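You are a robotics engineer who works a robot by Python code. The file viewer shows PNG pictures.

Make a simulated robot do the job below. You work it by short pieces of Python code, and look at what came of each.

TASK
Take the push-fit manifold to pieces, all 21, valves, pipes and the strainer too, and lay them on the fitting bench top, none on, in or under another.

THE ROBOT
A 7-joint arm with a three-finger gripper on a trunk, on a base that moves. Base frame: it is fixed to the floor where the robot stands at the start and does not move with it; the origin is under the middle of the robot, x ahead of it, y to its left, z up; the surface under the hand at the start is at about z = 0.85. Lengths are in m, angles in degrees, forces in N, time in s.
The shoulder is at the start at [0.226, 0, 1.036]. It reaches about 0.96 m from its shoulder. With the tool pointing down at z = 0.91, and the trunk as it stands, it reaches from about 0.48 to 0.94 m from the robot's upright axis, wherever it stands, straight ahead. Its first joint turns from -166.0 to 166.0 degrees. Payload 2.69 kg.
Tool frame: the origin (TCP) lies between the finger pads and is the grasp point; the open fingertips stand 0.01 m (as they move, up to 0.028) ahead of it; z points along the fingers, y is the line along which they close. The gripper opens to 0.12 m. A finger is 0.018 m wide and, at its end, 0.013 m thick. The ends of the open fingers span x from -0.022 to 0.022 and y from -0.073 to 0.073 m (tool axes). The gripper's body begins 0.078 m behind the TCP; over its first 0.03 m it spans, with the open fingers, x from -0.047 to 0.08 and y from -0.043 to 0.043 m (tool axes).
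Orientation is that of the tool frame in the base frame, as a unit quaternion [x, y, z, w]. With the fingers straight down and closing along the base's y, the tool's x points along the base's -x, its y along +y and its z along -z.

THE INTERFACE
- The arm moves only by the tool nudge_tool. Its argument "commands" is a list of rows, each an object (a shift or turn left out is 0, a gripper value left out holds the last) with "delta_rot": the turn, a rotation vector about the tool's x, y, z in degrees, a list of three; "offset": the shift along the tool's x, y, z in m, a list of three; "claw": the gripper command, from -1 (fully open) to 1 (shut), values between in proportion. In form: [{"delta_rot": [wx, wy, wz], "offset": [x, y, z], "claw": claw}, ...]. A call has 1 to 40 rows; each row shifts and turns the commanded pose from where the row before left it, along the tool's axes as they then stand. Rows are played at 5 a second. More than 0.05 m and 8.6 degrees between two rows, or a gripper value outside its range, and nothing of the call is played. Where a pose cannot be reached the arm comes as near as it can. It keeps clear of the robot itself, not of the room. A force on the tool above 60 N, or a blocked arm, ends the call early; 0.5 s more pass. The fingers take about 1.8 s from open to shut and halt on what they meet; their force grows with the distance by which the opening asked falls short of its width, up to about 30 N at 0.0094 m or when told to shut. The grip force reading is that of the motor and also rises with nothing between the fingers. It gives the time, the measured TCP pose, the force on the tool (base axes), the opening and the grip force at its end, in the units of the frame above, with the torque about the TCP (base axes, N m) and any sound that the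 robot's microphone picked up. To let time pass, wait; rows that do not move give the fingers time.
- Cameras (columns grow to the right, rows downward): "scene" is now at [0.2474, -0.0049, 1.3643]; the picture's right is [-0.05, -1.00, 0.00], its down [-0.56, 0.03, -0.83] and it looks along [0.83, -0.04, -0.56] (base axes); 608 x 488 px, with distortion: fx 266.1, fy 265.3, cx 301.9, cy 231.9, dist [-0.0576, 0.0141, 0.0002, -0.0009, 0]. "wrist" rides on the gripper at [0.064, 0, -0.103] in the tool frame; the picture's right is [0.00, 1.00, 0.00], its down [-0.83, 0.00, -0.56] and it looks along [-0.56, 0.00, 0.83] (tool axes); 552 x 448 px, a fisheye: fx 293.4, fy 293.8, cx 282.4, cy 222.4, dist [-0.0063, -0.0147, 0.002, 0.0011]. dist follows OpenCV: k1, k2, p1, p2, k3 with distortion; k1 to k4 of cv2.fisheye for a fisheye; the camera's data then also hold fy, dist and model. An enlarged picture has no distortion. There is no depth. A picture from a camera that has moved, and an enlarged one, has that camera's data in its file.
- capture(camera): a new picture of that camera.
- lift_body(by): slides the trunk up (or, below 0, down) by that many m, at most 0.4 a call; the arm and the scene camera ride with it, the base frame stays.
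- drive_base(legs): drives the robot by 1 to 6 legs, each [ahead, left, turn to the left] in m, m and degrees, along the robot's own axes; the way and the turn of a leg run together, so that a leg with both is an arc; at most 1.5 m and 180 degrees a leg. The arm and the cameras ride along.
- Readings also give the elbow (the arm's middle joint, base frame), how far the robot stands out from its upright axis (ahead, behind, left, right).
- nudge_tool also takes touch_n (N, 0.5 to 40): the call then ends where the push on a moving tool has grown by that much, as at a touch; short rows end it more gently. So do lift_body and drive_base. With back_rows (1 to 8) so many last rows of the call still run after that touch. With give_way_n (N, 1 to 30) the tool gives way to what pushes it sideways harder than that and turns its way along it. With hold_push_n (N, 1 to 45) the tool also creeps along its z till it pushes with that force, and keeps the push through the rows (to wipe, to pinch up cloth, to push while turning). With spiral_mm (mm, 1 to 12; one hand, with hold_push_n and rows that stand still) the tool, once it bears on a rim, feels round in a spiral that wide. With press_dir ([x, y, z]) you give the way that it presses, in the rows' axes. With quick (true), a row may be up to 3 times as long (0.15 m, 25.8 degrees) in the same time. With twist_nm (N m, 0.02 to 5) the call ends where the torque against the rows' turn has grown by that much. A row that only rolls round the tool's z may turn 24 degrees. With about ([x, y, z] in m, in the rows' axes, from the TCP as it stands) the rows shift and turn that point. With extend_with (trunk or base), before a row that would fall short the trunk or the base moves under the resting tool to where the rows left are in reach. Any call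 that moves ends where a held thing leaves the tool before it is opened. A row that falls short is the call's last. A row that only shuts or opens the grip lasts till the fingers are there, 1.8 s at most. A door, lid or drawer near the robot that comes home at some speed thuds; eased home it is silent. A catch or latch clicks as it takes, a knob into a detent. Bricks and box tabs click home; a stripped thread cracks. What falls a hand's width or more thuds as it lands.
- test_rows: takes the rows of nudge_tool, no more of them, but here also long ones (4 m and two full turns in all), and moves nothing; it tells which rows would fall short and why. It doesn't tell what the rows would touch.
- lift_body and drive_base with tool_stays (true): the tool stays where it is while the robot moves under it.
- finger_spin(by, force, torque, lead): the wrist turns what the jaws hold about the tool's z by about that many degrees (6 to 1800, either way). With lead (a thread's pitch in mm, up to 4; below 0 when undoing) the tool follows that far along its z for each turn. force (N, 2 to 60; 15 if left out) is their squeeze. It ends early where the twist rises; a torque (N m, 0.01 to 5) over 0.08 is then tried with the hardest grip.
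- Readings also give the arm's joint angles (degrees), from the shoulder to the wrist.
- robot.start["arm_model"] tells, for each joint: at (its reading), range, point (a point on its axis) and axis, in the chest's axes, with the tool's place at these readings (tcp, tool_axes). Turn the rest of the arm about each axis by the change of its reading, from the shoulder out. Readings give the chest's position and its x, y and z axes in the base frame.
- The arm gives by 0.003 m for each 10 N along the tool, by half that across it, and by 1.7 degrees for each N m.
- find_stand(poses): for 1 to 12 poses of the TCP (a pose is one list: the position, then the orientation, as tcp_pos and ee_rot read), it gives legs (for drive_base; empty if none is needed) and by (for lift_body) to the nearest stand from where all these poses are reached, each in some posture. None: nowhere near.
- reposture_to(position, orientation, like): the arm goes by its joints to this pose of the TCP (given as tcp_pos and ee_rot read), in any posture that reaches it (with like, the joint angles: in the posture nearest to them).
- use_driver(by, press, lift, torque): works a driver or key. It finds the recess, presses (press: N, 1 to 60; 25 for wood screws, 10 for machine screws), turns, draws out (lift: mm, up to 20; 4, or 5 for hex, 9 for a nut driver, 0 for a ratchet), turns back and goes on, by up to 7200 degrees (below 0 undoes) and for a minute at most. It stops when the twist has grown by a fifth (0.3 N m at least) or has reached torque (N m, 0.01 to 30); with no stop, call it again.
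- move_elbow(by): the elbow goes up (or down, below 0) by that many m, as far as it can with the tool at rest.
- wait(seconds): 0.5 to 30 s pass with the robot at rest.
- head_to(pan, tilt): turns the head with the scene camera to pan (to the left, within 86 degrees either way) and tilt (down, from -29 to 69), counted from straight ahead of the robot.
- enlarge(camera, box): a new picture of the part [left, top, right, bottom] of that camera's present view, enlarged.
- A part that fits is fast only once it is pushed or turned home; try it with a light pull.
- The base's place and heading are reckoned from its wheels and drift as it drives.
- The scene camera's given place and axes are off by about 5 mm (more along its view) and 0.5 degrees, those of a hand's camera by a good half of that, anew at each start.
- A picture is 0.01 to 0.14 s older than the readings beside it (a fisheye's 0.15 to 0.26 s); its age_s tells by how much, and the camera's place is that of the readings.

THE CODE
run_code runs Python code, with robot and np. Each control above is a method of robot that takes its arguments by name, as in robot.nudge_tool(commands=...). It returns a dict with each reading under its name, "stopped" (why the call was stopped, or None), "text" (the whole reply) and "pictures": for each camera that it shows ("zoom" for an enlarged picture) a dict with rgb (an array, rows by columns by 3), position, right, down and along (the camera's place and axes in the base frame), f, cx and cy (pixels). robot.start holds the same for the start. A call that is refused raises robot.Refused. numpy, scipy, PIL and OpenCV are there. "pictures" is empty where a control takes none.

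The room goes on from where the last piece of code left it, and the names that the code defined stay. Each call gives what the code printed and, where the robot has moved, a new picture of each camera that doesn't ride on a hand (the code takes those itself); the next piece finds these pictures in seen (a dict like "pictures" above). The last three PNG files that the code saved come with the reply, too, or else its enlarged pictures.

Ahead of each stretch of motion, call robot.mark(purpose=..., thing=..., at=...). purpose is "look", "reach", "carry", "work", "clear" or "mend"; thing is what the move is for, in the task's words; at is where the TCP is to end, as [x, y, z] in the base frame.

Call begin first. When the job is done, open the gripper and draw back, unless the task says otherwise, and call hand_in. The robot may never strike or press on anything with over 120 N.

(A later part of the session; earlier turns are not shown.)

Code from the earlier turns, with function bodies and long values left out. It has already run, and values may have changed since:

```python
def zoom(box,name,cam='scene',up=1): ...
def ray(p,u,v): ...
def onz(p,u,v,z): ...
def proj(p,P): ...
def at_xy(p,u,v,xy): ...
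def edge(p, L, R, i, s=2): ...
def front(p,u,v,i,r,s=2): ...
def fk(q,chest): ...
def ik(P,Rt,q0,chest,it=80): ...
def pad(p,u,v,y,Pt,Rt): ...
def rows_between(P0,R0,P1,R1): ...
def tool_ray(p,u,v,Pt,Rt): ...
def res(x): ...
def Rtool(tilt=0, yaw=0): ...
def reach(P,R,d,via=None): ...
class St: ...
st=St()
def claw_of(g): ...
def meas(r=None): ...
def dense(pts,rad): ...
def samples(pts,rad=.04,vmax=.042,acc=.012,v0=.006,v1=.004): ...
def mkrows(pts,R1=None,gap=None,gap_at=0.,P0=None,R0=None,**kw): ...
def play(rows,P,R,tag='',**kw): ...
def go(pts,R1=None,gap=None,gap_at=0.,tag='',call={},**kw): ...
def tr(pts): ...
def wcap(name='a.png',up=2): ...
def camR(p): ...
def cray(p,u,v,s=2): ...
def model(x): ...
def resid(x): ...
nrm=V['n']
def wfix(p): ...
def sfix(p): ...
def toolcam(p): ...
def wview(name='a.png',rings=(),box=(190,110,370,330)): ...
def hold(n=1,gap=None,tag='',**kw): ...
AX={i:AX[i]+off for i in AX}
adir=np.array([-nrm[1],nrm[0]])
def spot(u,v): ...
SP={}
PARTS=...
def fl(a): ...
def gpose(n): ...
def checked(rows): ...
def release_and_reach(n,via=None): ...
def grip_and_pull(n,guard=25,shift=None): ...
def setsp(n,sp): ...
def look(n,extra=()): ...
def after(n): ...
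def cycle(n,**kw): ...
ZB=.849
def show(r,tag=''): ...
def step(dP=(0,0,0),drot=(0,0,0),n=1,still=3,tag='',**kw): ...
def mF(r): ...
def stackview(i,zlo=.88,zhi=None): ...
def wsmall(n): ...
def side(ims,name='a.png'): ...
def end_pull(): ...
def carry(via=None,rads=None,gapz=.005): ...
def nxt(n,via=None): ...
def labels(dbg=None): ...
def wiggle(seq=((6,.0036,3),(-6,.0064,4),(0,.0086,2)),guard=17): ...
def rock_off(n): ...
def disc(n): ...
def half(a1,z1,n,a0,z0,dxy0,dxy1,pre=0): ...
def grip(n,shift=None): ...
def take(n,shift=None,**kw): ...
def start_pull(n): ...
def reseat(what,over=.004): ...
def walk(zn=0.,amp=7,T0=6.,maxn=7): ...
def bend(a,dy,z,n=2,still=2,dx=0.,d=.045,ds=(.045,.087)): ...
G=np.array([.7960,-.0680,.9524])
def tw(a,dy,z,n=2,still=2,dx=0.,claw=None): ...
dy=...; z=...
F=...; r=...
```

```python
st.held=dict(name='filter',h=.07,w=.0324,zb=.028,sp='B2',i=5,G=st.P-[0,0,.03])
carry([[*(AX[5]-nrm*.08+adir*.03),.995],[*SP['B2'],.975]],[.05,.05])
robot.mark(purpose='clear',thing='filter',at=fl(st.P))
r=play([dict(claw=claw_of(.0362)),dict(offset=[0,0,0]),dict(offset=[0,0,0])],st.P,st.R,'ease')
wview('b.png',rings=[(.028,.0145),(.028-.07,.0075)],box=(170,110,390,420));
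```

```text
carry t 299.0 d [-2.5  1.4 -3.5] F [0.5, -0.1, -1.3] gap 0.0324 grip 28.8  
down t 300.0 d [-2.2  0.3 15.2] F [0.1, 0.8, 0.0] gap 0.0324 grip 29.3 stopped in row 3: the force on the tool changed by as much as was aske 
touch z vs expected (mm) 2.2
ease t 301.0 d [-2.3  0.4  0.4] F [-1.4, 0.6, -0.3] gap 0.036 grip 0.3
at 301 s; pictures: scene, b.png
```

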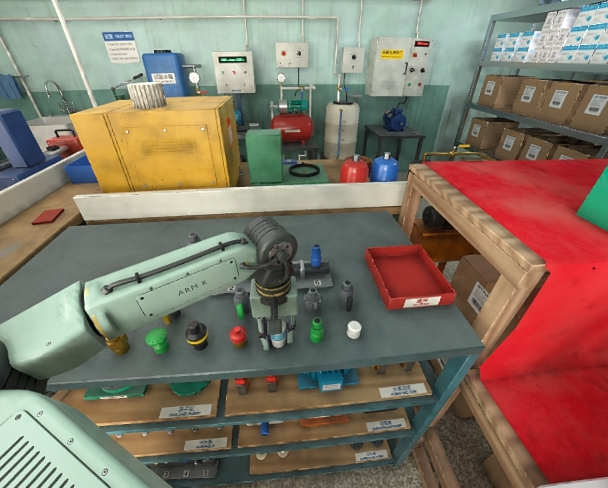

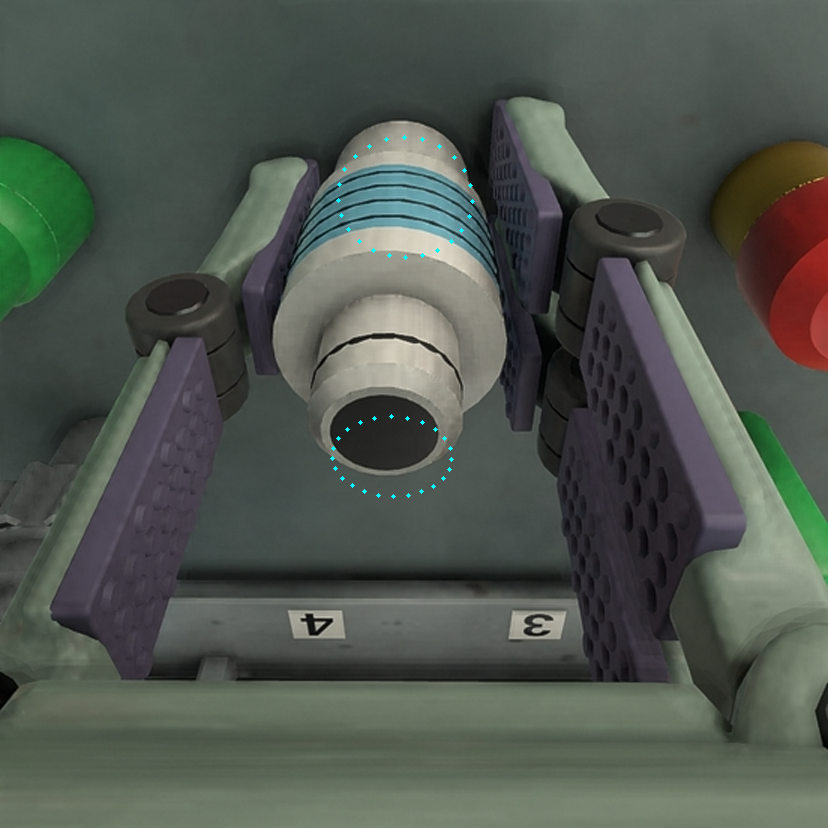

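```python
PARTS['blue pipe']=(5,)+PARTS['blue pipe'][1:3]+(.008,)+PARTS['blue pipe'][4:]
release_and_reach('blue pipe'); labels(); grip('blue pipe'); start_pull('blue pipe')
```

```text
open t 301.8 d [-2.3  0.4  0.4] F [0.1, -0.3, 0.6] gap 0.053 grip 0.0  
reach blue pipe t 304.9 d [-0.5 -0.9  2. ] F [0.3, 0.0, -0.5] gap 0.0513 grip 0.0  
disc [0.6 0.7] dia 13.2 48
grip t 306.4 d [-1.5 -0.2 -0.1] F [0.3, -1.6, -0.1] gap 0.0289 grip 29.8  
pull1 t 307.7 d [-0.8 -0.6 -0.9] F [-0.3, -3.1, -1.9] gap 0.0289 grip 30.1  pop
at 308 s; pictures: scene, b.png, a.png
```

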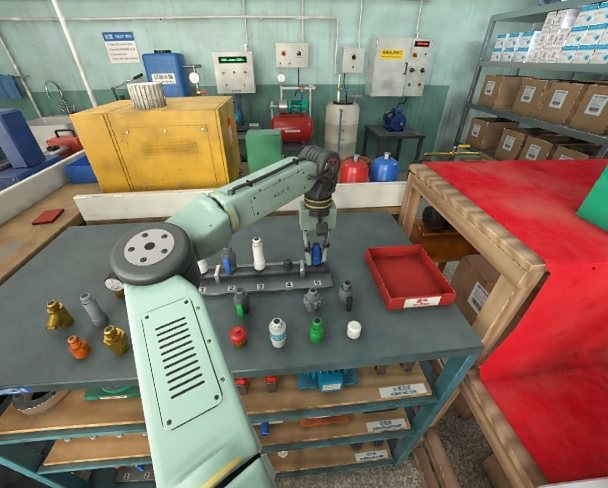

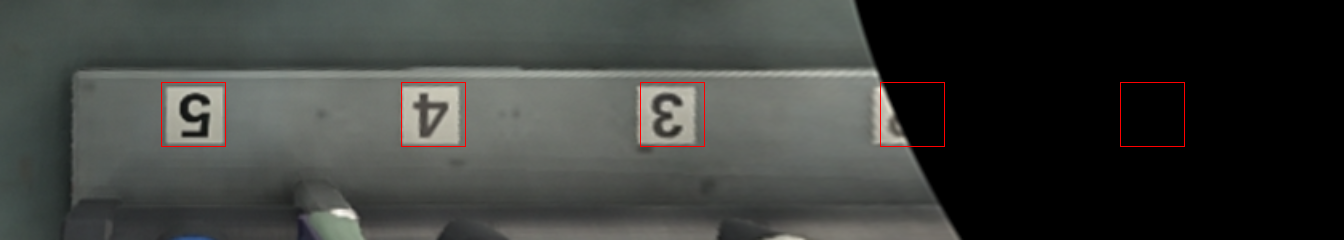

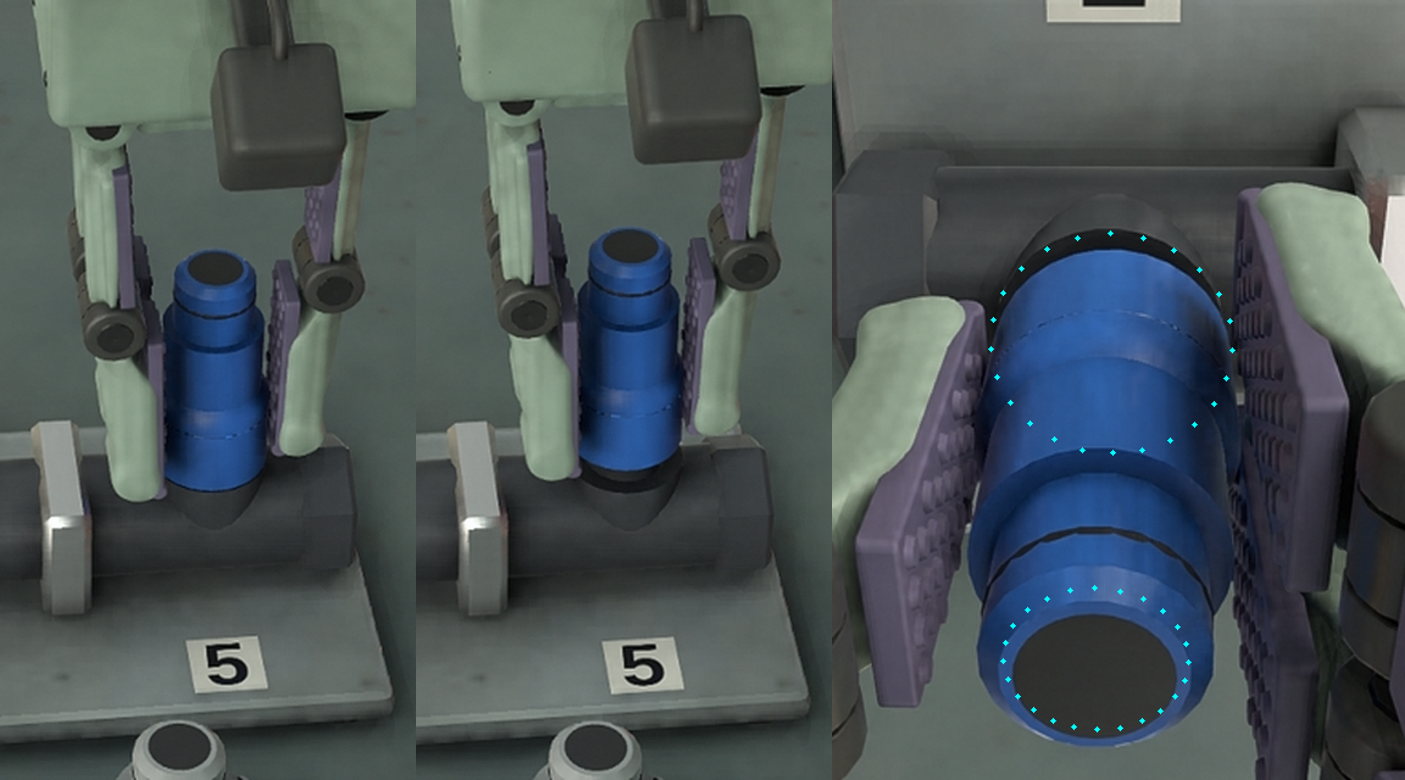

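```python
st.held['G']=st.held['G']+[0,-.0008,0]
carry([[*(AX[5]-nrm*.07+adir*.04),.995],[*SP['A2'],.985]],[.04,.04]); nxt('long white pipe')
```

```text
carry t 310.5 d [-0.5  0.2  0.8] F [0.4, 0.6, -0.2] gap 0.0289 grip 29.4  
down t 311.9 d [-1.1 -0.2 14.3] F [0.8, -0.3, 0.7] gap 0.0289 grip 30.3 stopped in row 5: the force on the tool changed by as much as was aske 
touch z vs expected (mm) 1.3
open t 312.7 d [-1.1 -0.2  0.3] F [0.4, 0.0, 0.2] gap 0.0486 grip 0.1  
reach long white pipe t 315.3 d [-1.9  3.4 -1.3] F [0.3, -0.7, -0.6] gap 0.0474 grip 0.0  
disc [ 0.5 -2.3] dia 13.3 48
grip t 316.4 d [-0.6  1.  -2.4] F [0.1, 0.9, -0.3] gap 0.0245 grip 29.8  
pull1 t 317.8 d [-0.1 -0.4 -1.4] F [1.3, 3.4, -1.5] gap 0.0245 grip 30.0  pop
at 318 s; pictures: scene, a.png
```

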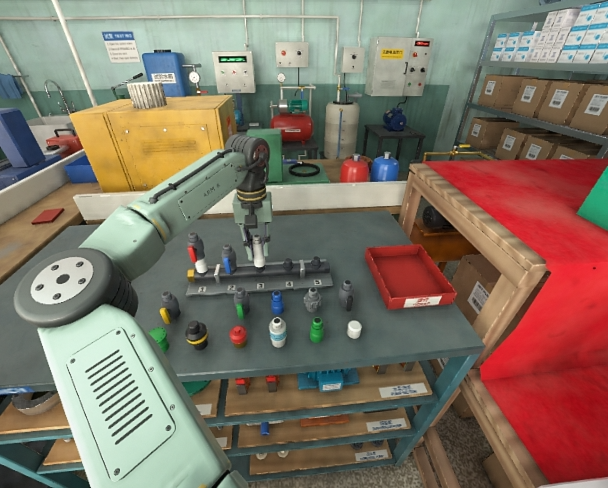

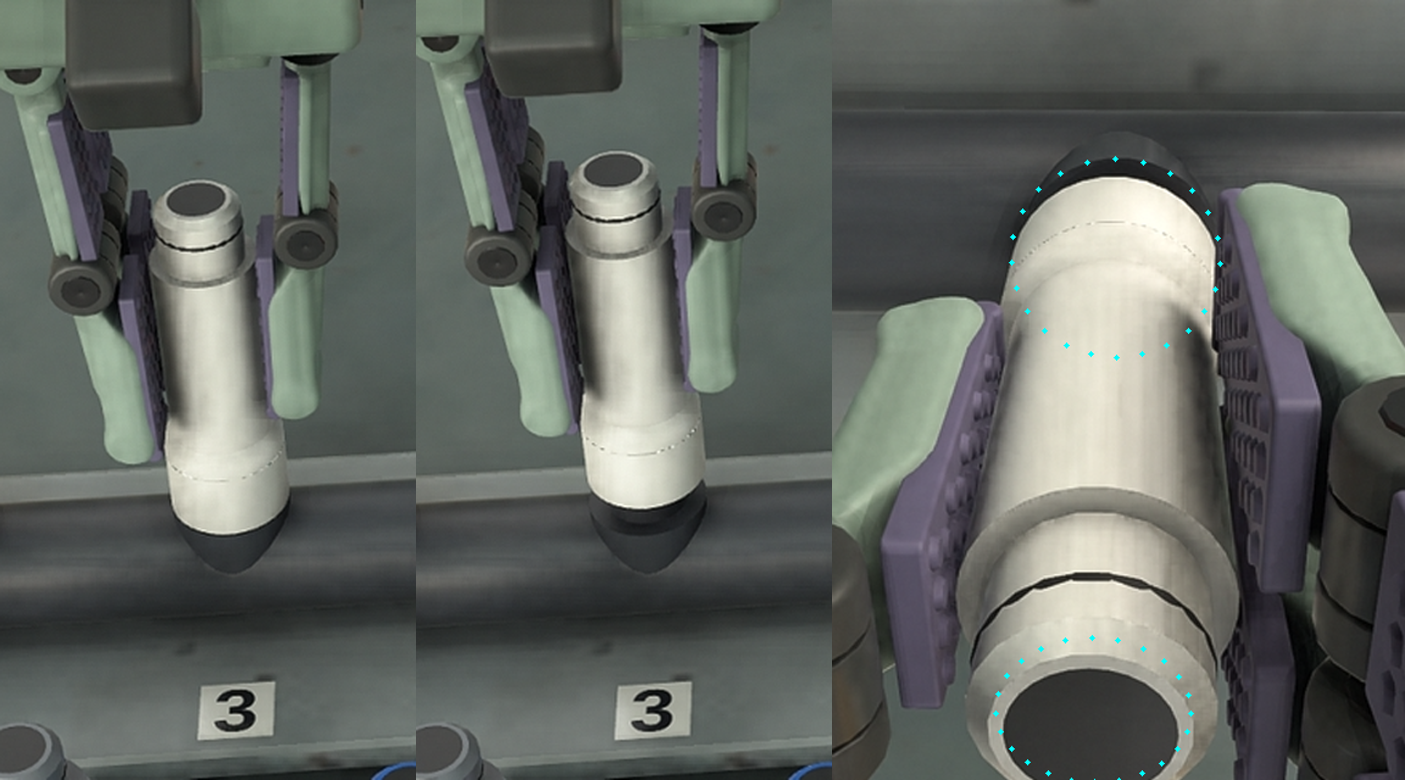

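```python
st.held['G']=st.held['G']+[0,.001,0]
carry(); release_and_reach('blue valve'); take('blue valve')
```

```text
carry t 320.7 d [-1.5 -0.7 -0.5] F [0.4, 0.6, -0.5] gap 0.0245 grip 29.8  
down t 322.3 d [-1.6  0.3 12.3] F [-0.3, 0.4, -0.3] gap 0.0245 grip 29.6 stopped in row 5: the force on the tool changed by as much as was aske 
touch z vs expected (mm) -0.7
open t 323.0 d [-1.6  0.3  0.4] F [0.4, 0.6, -0.4] gap 0.0445 grip 0.0  
reach blue valve t 325.6 d [-2.1 -0.2 -0.8] F [-0.1, -0.6, 0.0] gap 0.0575 grip 0.1  
disc [-3.6  0. ] dia 13.7 48
grip t 326.8 d [-1.2  0.3  0.1] F [0.7, 1.4, 0.0] gap 0.0348 grip 29.5  
half a 7 z 3.0 dxy [0. 0.] F [ 2.   1.8 -4.5] T [-0.28 -0.08 -0.05]  
half a -7 z 5.6 dxy [0.2 0.6] F [-1.1 -1.8 -7.1] T [0.21 0.   0.  ]  
half a 7 z 7.5 dxy [0. 0.] F [-0.9 -1.  -2.4] T [-0.13  0.06  0.05]  
half a -7 z 10.8 dxy [-0.   0.1] F [-1.8 -0.4 -0.8] T [-0.04  0.05 -0.02]  pop
half a 0 z 13.0 dxy [0. 0.] F [-0.3  0.  -0.8] T [-0.01  0.03  0.03]
at 333 s; pictures: scene, a.png
```

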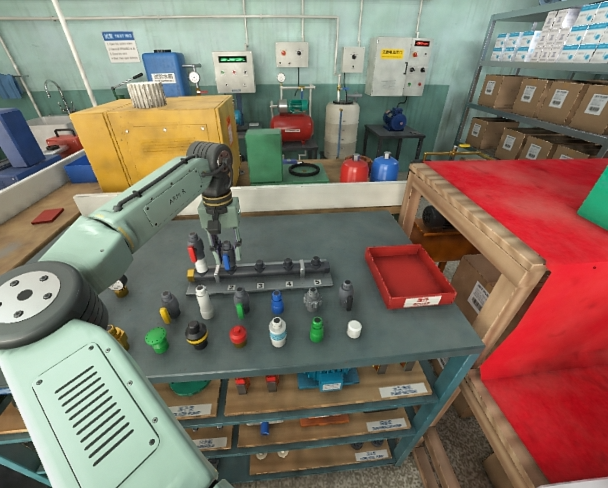

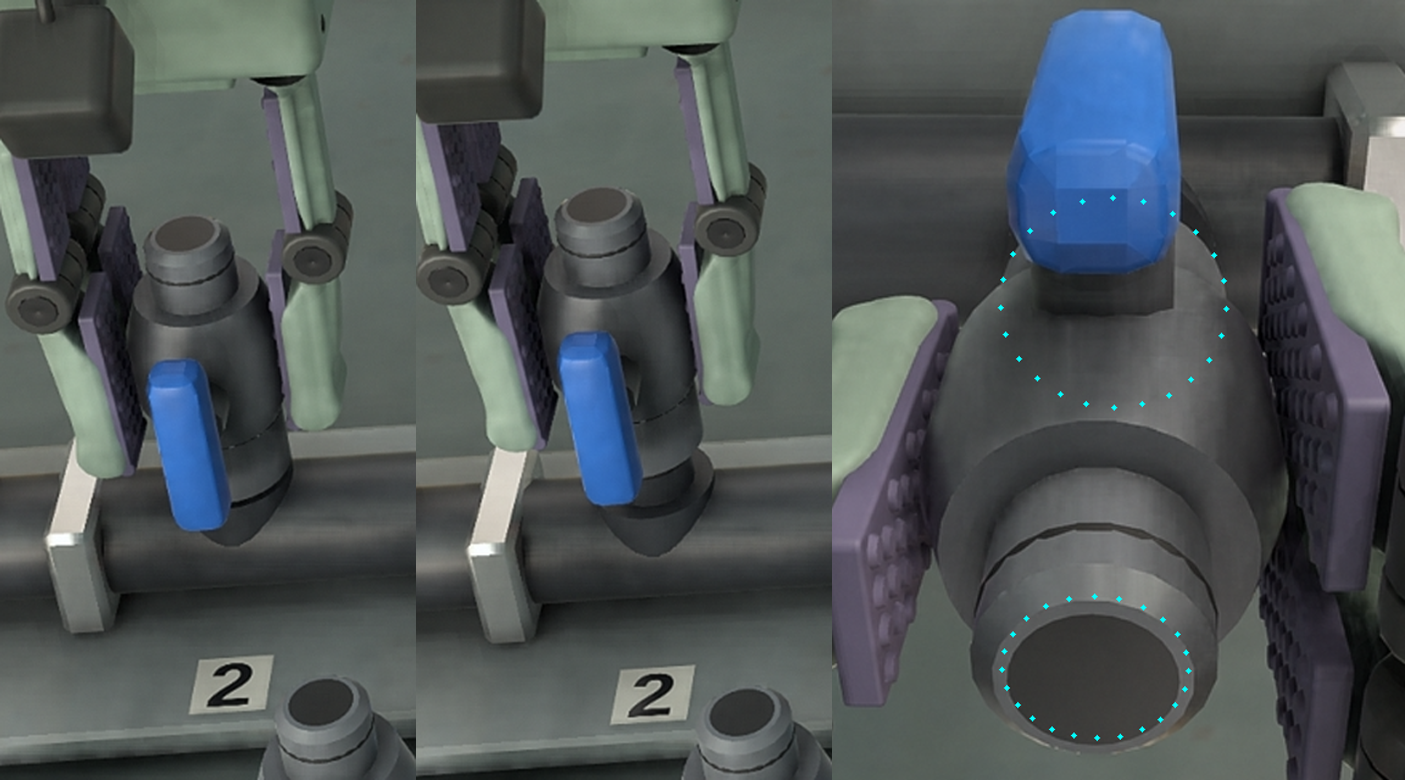

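```python
carry(); release_and_reach('red valve'); take('red valve')
```

```text
carry t 336.1 d [-2.  -1.4 -0.1] F [0.7, 0.2, -0.1] gap 0.0348 grip 29.9  
down t 337.6 d [-0.8 -0.2 10.8] F [0.6, 0.5, 0.6] gap 0.0348 grip 29.7 stopped in row 5: the force on the tool changed by as much as was aske 
touch z vs expected (mm) -2.2
open t 338.4 d [-0.8 -0.1  0.3] F [-0.2, -0.7, 0.3] gap 0.0544 grip 0.1  
reach red valve t 341.4 d [-0.3 -1.   0.5] F [-0.2, 0.3, 0.3] gap 0.0573 grip 0.0  
disc [2.2 1.7] dia 13.3 48
grip t 342.7 d [-0.1 -1.9  0.8] F [0.3, 0.4, 0.5] gap 0.0352 grip 29.5  
half a 7 z 3.0 dxy [0. 0.] F [-1.2 -3.3 -4.7] T [-0.4   0.    0.02]  
half a -7 z 5.6 dxy [-0.2  0.2] F [ 1.8 -2.  -7.5] T [ 0.08 -0.1  -0.02]  
half a 7 z 7.3 dxy [-0.1 -0.3] F [-0.3 -2.3 -3. ] T [-0.12  0.01  0.02]  
half a -7 z 10.4 dxy [-0.1 -0.4] F [ 1.4  0.5 -1.3] T [ 0.03 -0.05 -0.02]  pop
half a 0 z 13.0 dxy [0. 0.] F [ 0.1 -0.7 -0.3] T [ 0.06 -0.03  0.01]
at 349 s; pictures: scene, a.png
```

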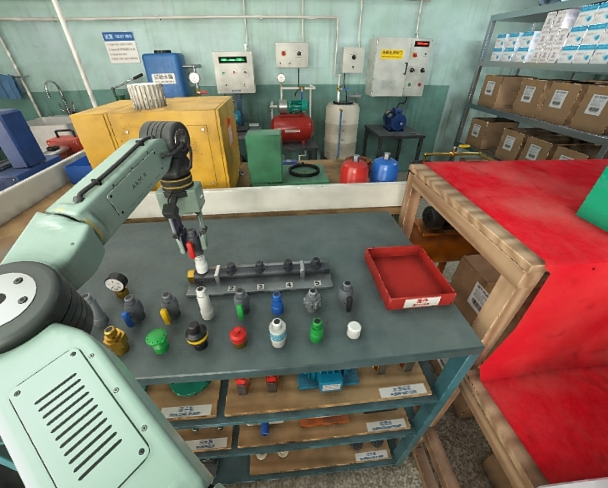

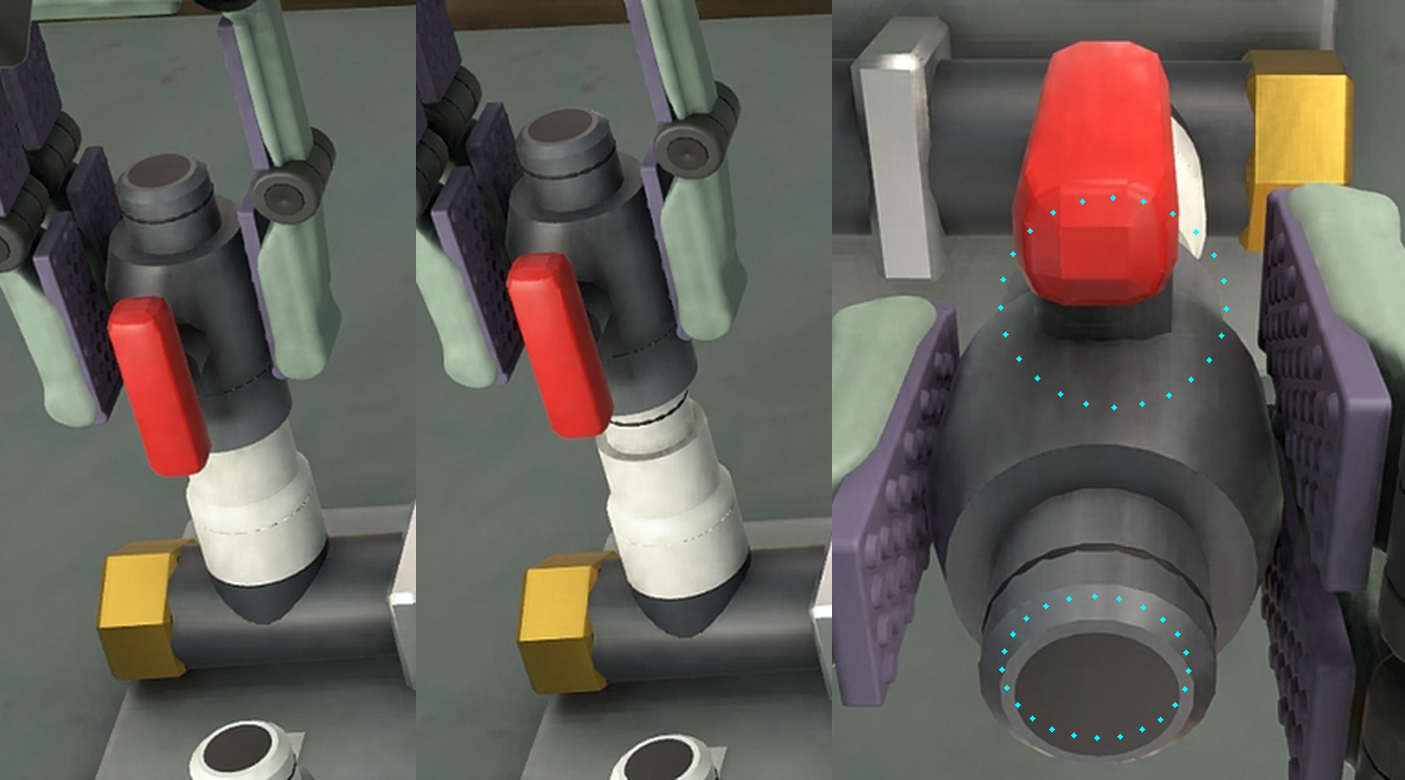

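```python
SP['C0']=SP['C0']+nrm*.005
carry([[*(AX[1]+adir*.06-nrm*.012),1.02],[*SP['C0'],.99]],[.03,.04])
PARTS['short white pipe']=PARTS['short white pipe'][:3]+(.008,)+PARTS['short white pipe'][4:]
release_and_reach('short white pipe',via=[[*(AX[1]+adir*.06-nrm*.01),.998]]); grip('short white pipe'); start_pull('short white pipe')
s_=SP['D0']; zb=st.held['zb']
rows,P,R=mkrows([[*AX[1],.975],[*(AX[1]+adir*.06+nrm*.05),.97],[*s_,.94],[*s_,ZB+zb]],rad=[.02,.03,.03]); print(robot.test_rows(commands=rows)['text'])
```

```text
carry t 351.2 d [-0.5 -2.1  1. ] F [-0.6, 0.9, -0.3] gap 0.0352 grip 29.7  
down t 352.7 d [-1.8 -0.6 12.8] F [0.3, -0.4, 0.5] gap 0.0352 grip 29.9 stopped in row 5: the force on the tool changed by as much as was aske 
touch z vs expected (mm) -0.2
open t 353.4 d [-1.8 -0.6  0.4] F [-0.4, -0.3, 0.0] gap 0.0547 grip 0.0  
reach short white pipe t 356.0 d [-1.4 -1.5  0.3] F [0.5, 0.0, 0.9] gap 0.0509 grip 0.1  
disc [-1.1  1.2] dia 13.4 48
grip t 357.6 d [-1.6 -0.8  1.2] F [0.1, -1.2, 0.4] gap 0.0284 grip 29.9  
pull1 t 359.0 d [-0.5 -0.3  1.1] F [0.1, 0.0, 0.1] gap 0.0284 grip 29.7  pop
every row is in reach
at 359 s; pictures: scene, a.png
```

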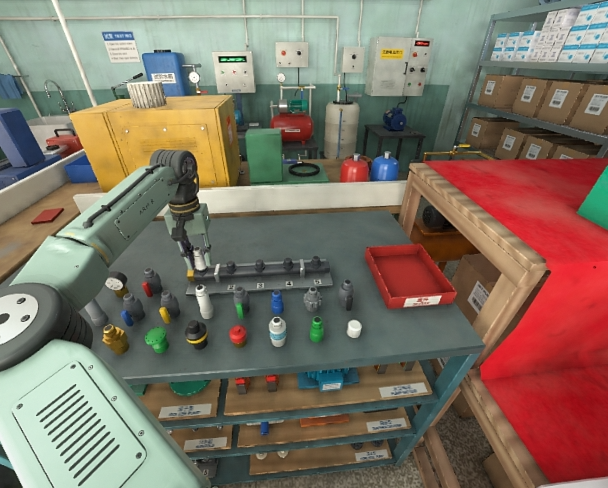

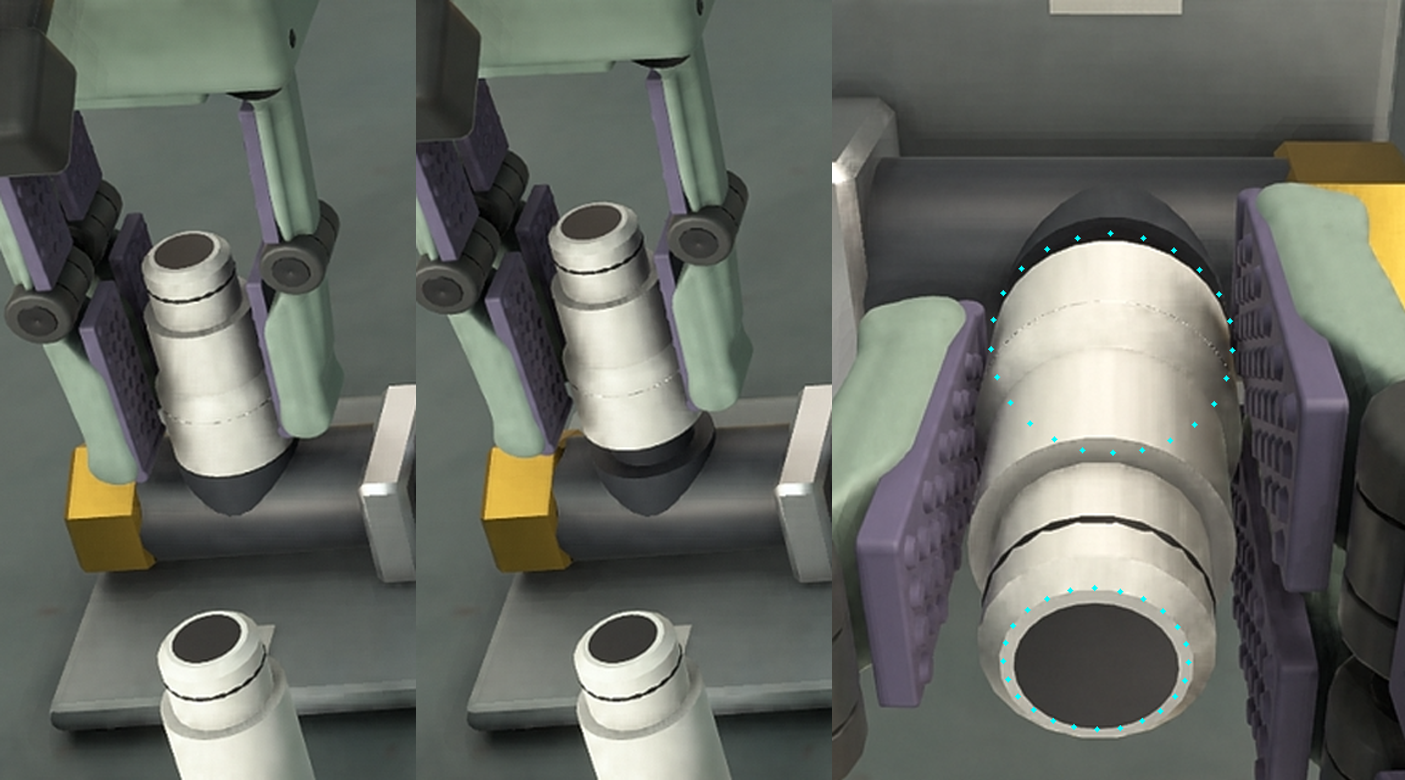

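```python
carry([[*(AX[1]+adir*.06+nrm*.05),.975],[*SP['D0'],.945]],[.03,.03])
here=st.P.copy(); end=np.array([.64,.40,1.08])
rows,P,R=mkrows([[here[0],here[1],.985],[.76,.37,1.02],end],gap=.12,gap_at=.42,rad=[.03,.05]); checked(rows)
robot.mark(purpose='clear',thing='short white pipe',at=fl(end))
play([dict(claw=claw_of(.049))],st.P,st.R,'open'); r=play(rows,P,R,'away'); print(r['text'])
wcap('a.png'); zoom([150,230,400,370],'b.png',up=2); zoom([20,240,200,384],'c.png',up=2);
```

```text
carry t 361.7 d [-0.1 -1.9  2.9] F [0.1, 0.4, -0.3] gap 0.0284 grip 29.9  
down t 363.2 d [-0.2 -1.7 14. ] F [0.9, -0.4, 0.4] gap 0.0284 grip 29.7 stopped in row 5: the force on the tool changed by as much as was aske 
touch z vs expected (mm) 1.0
open t 364.1 d [-0.2 -1.7  0.4] F [1.2, -0.2, 0.2] gap 0.0495 grip 0.0  
away t 366.7 d [-1.1 -0.6  1.3] F [-1.1, 0.1, -0.4] gap 0.1199 grip 0.1  
time_s: 366.7
tcp_pos: [0.6389, 0.3994, 1.0813]
ee_rot: [-0.017, 1.0, 0.0, 0.001]
contact_force: [-1.1, 0.1, -0.4]
torque: [0.0, -0.01, 0.04]
finger_gap: 0.1199
grip_force: 0.1
joint angles: [-80.0, 111.4, 74.5, 66.3, -104.6, -112.0, 5.9]
elbow: [0.3186, 0.3215, 1.1759]
joints allow a turn about the tool's z of: [160.0, -50.0]
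trunk travel left (down, up): [-0.609, 0.004]
robot x, y, heading: [0.0, -0.0012, 0.0]
stands out: [0.687, 0.306, 0.483, 0.306]
chest position: [0.1265, -0.0004, 1.0326]
chest axes: [[1.0, 0.0, -0.0001], [0.0, 1.0, 0.0], [0.0001, 0.0, 1.0]]
head pan, tilt: [-3.1, 34.1]
at 367 s; pictures: scene, a.png, b.png, c.png
```

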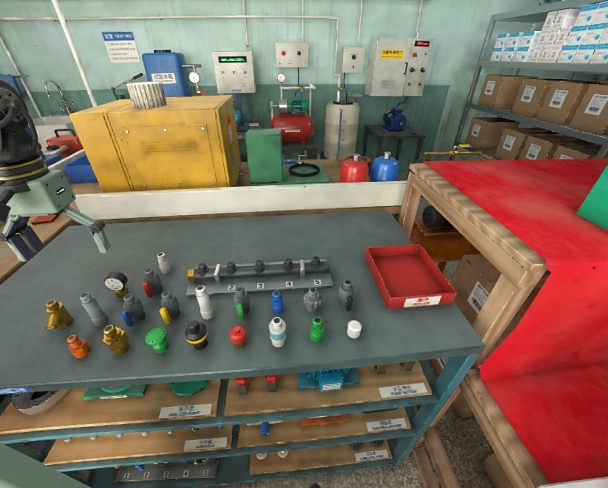

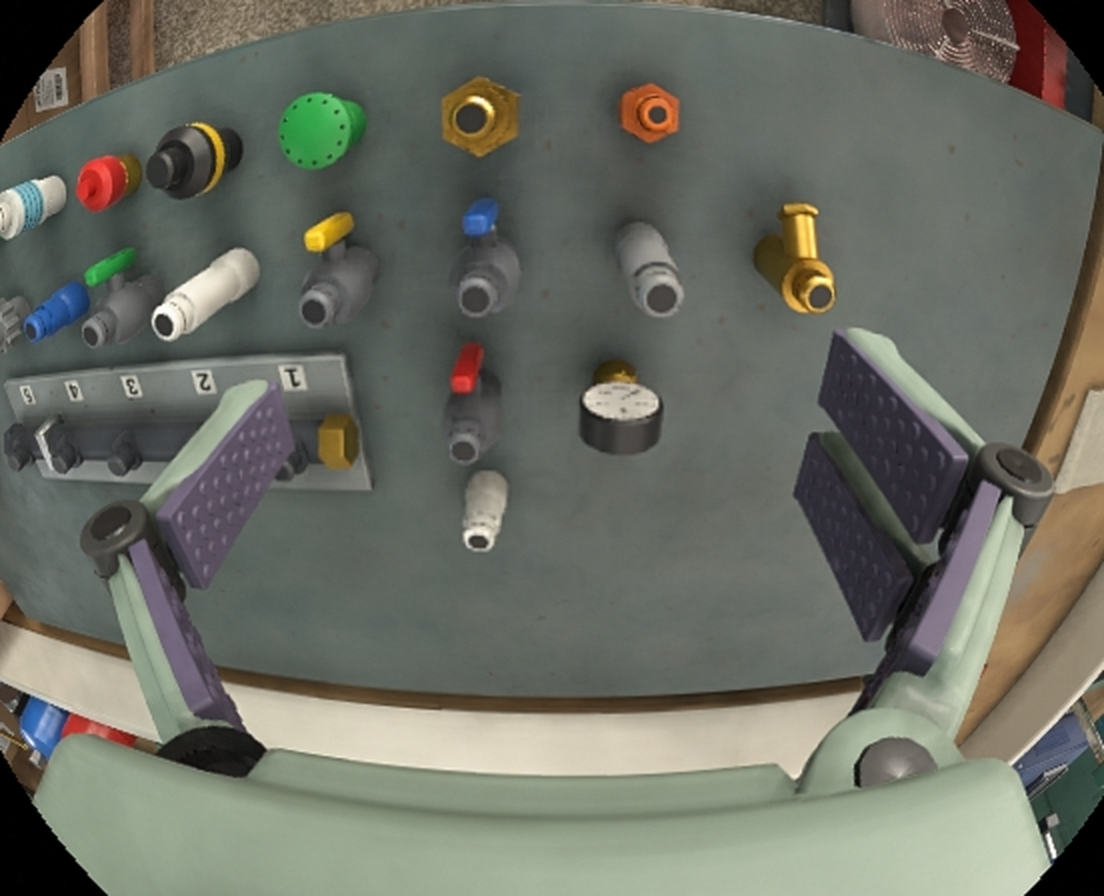

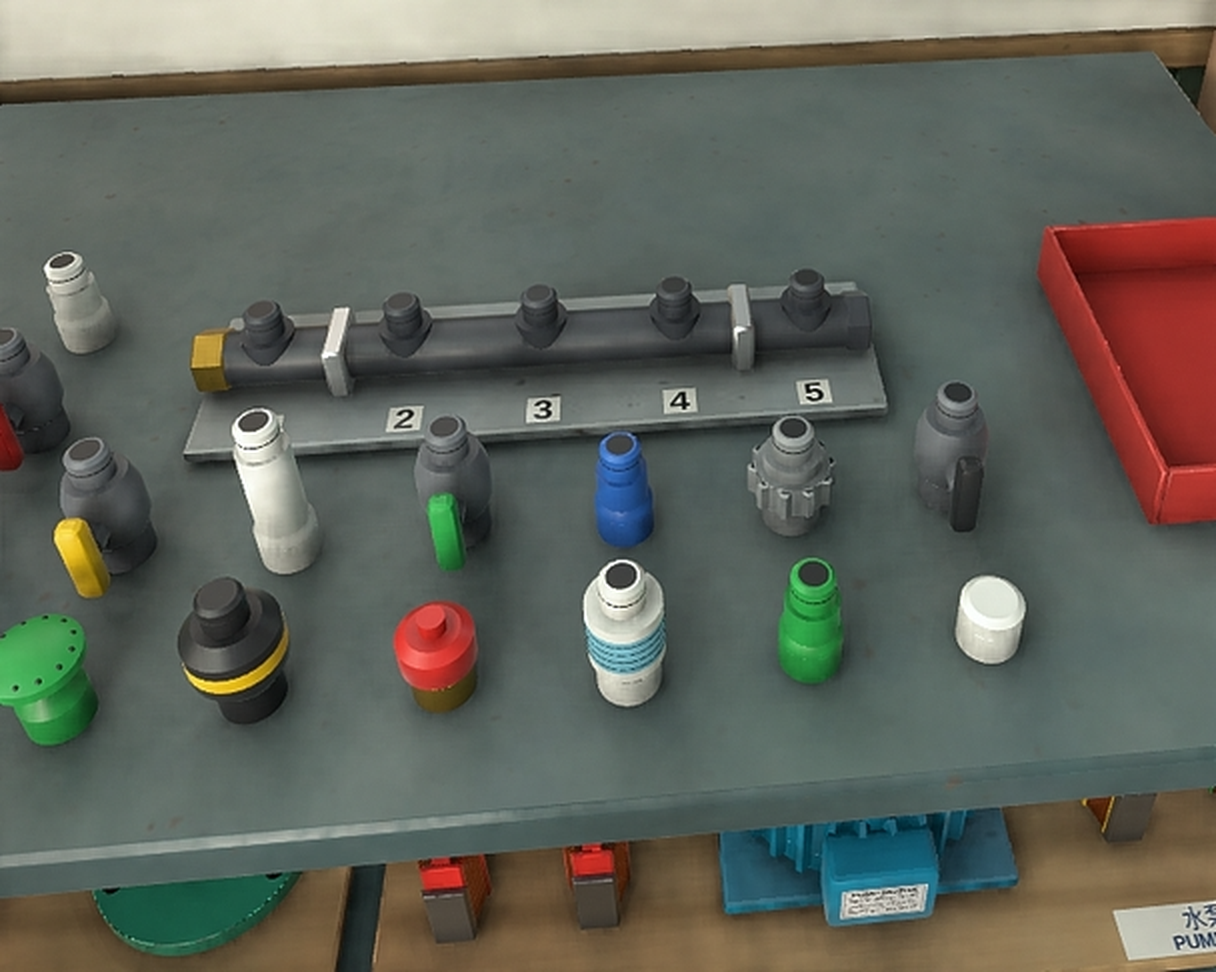

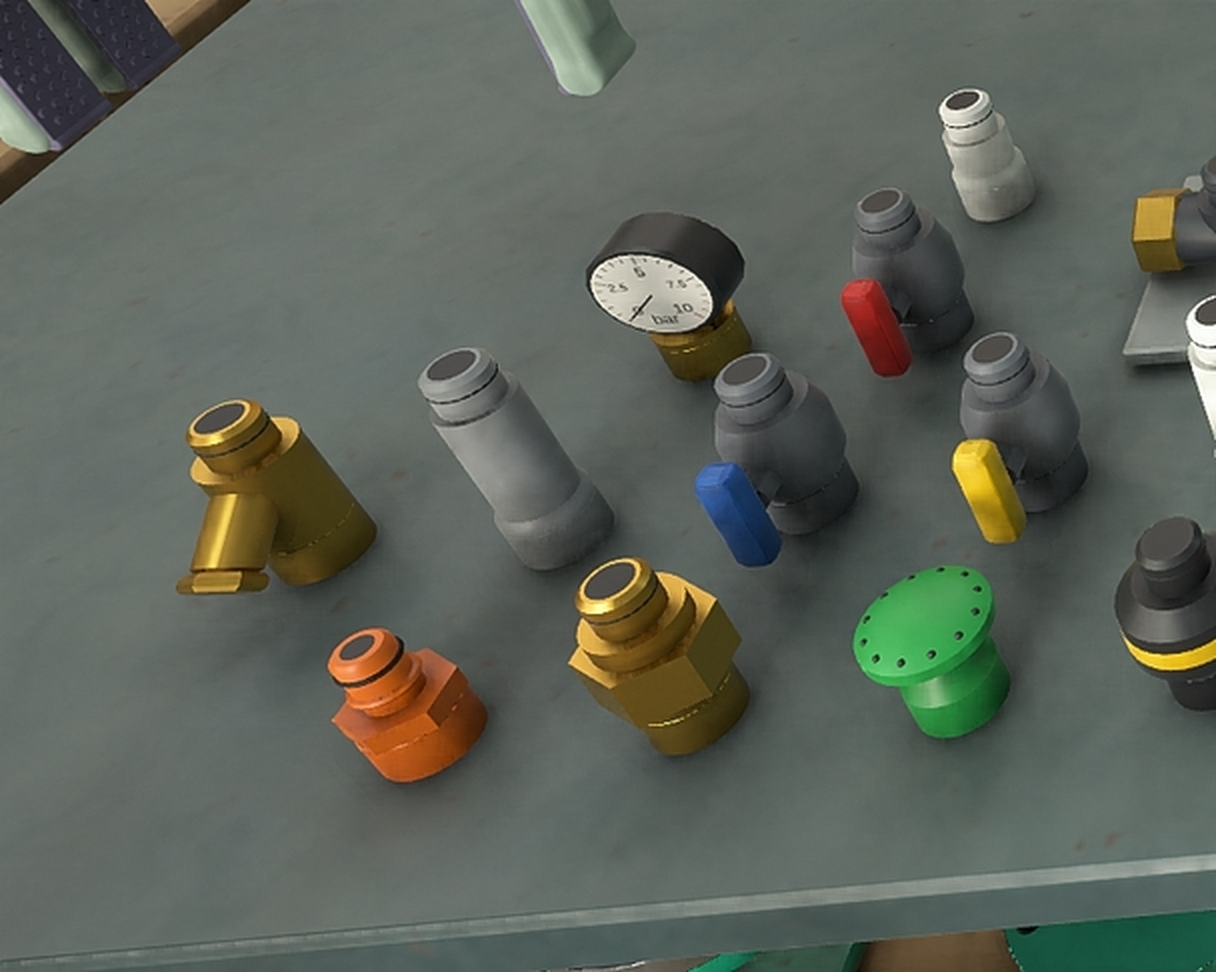

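```python
zoom([178,255,228,300],'b.png',up=1.3)
robot.mark(purpose='look',thing='fitting bench name plate',at=fl(st.P))
r=robot.head_to(pan=22,tilt=38)
p=robot.capture(camera='scene')['pictures']['scene']
uv=proj(p,[[.505,.60,.835]])[0]; print(uv)
zoom([int(max(0,uv[0]-90)),int(uv[1]-60),int(max(0,uv[0]-90))+180,int(uv[1]+60)],'a.png',up=1.4);
```

```text
[139.4414 280.9407]
at 368 s; pictures: scene, b.png, a.png
```

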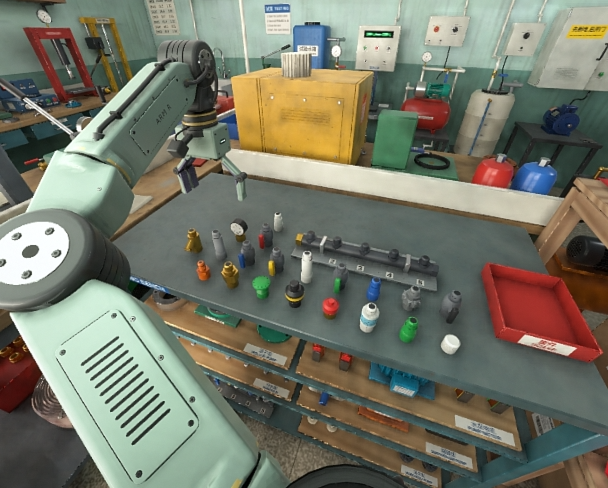

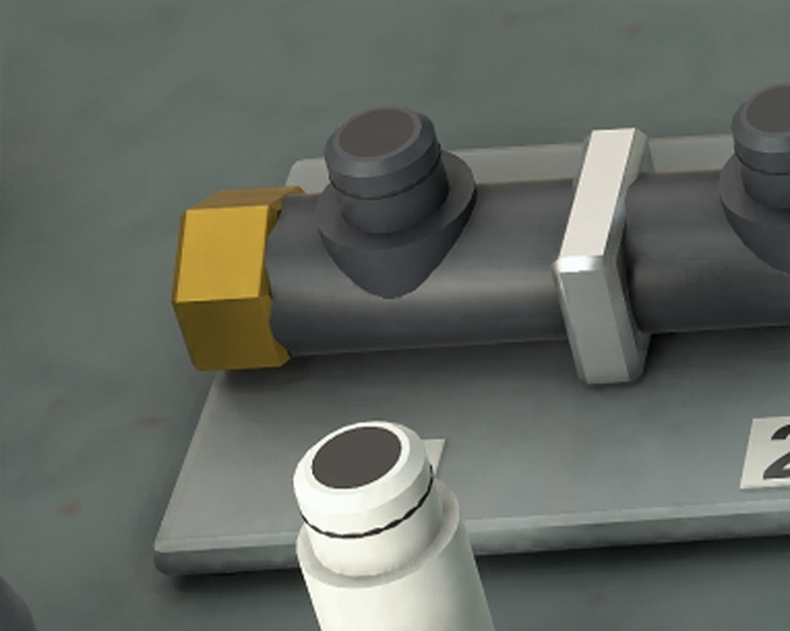

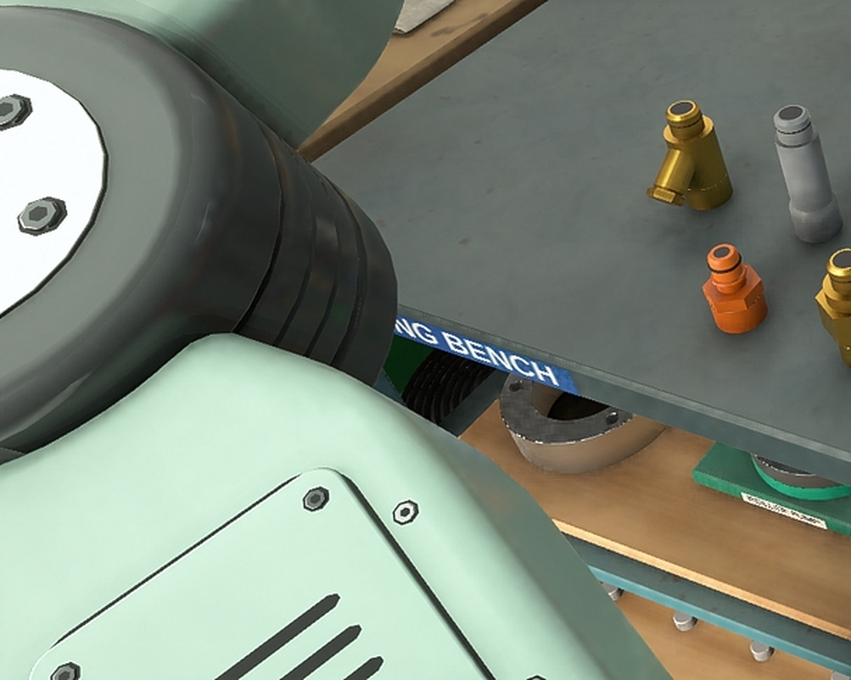

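```python
zoom([0,60,260,270],'a.png',up=1.6); zoom([220,120,600,260],'b.png',up=1.6); zoom([175,195,475,375],'c.png',up=2);
```

```text
at 368 s; pictures: a.png, b.png, c.png
```

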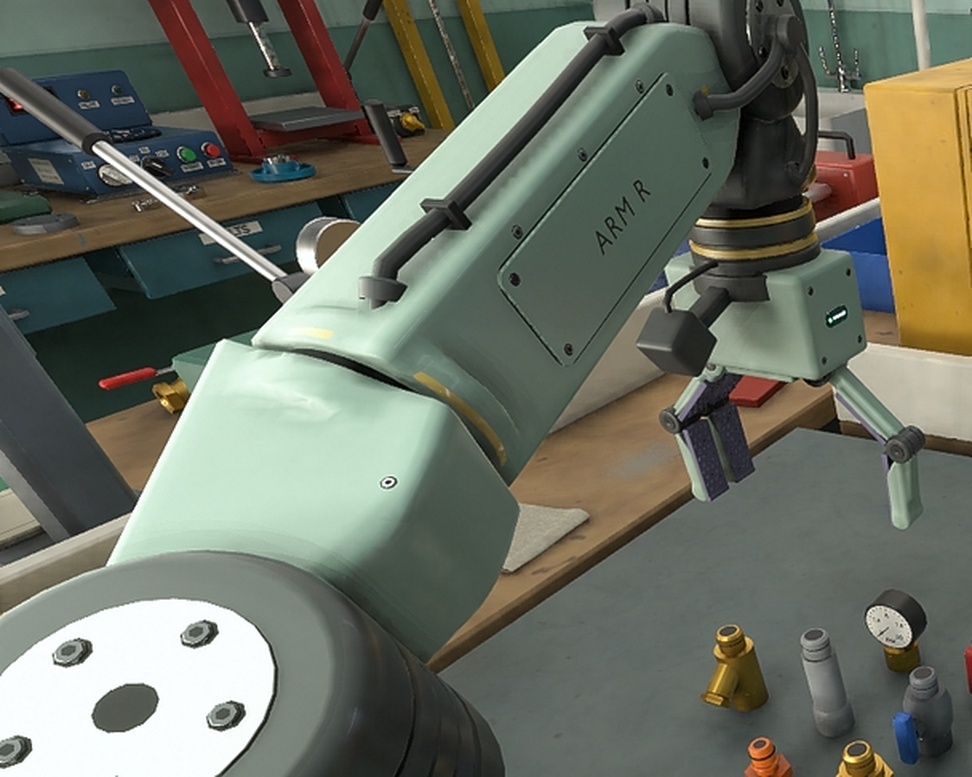

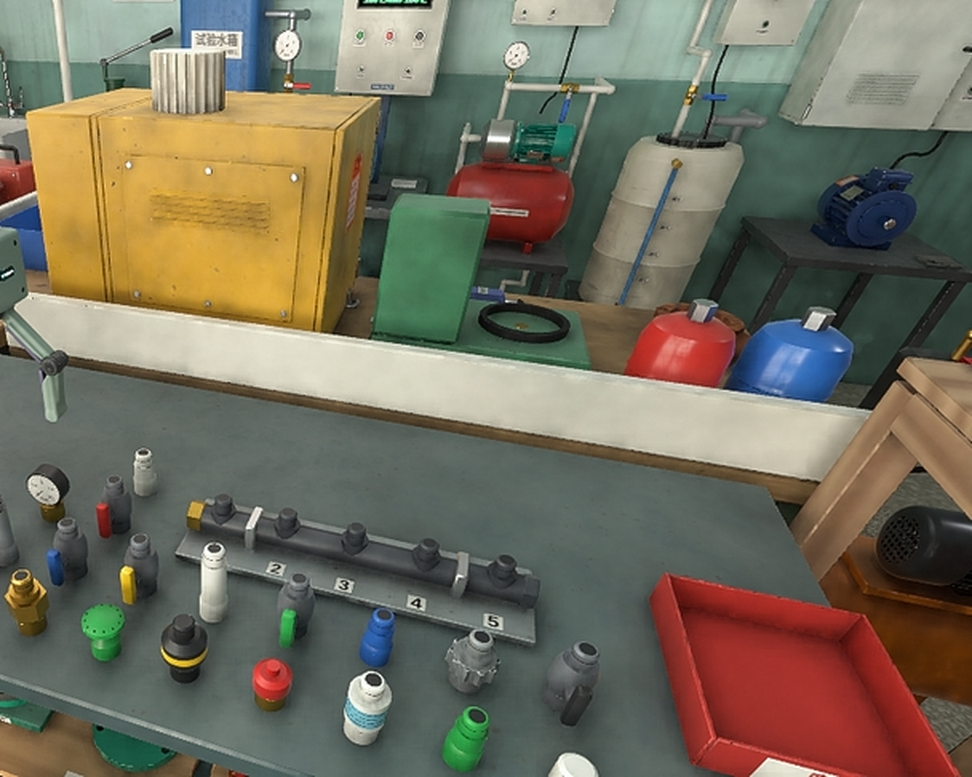

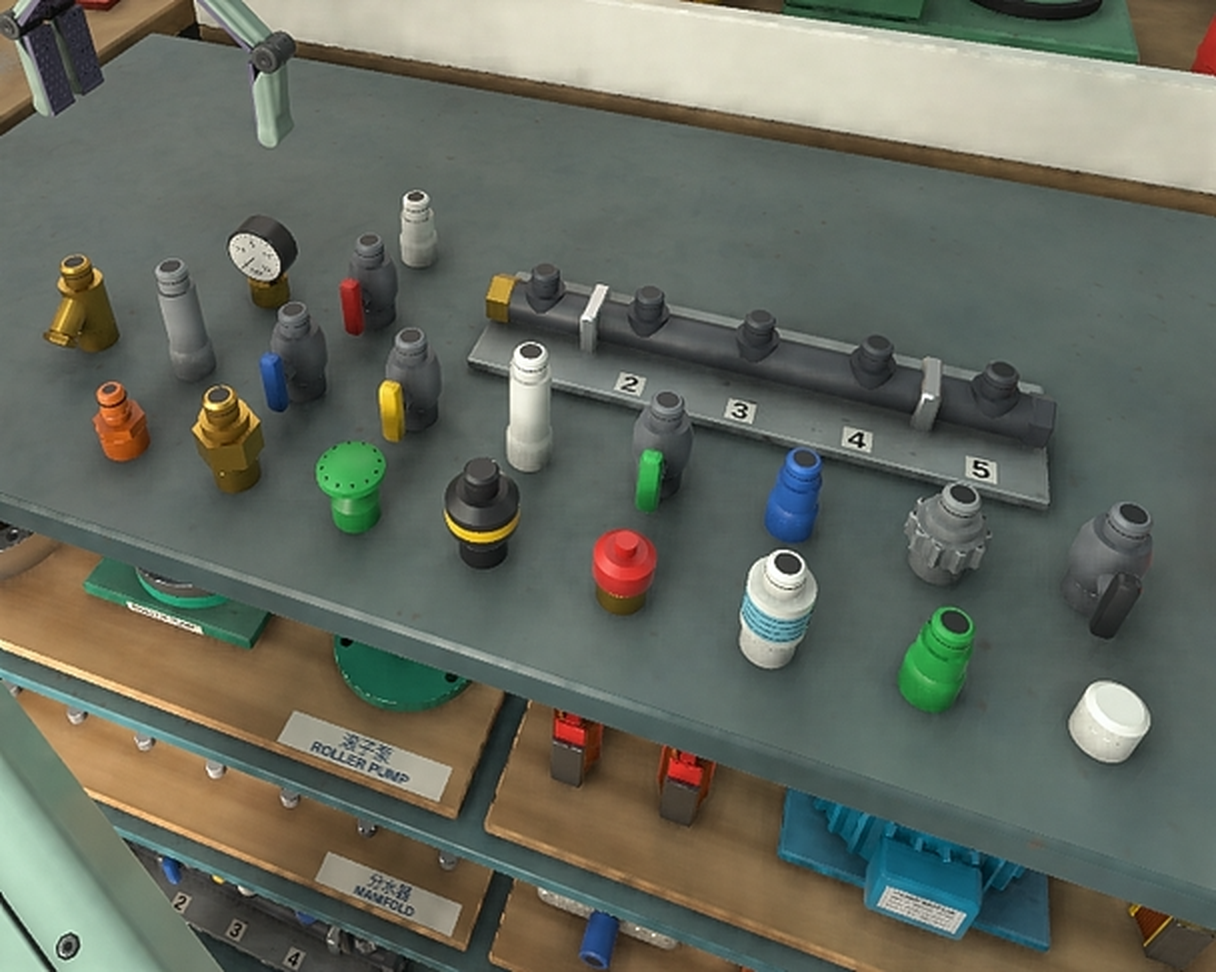

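Request:
hand_in()

```text
Handed in.
```

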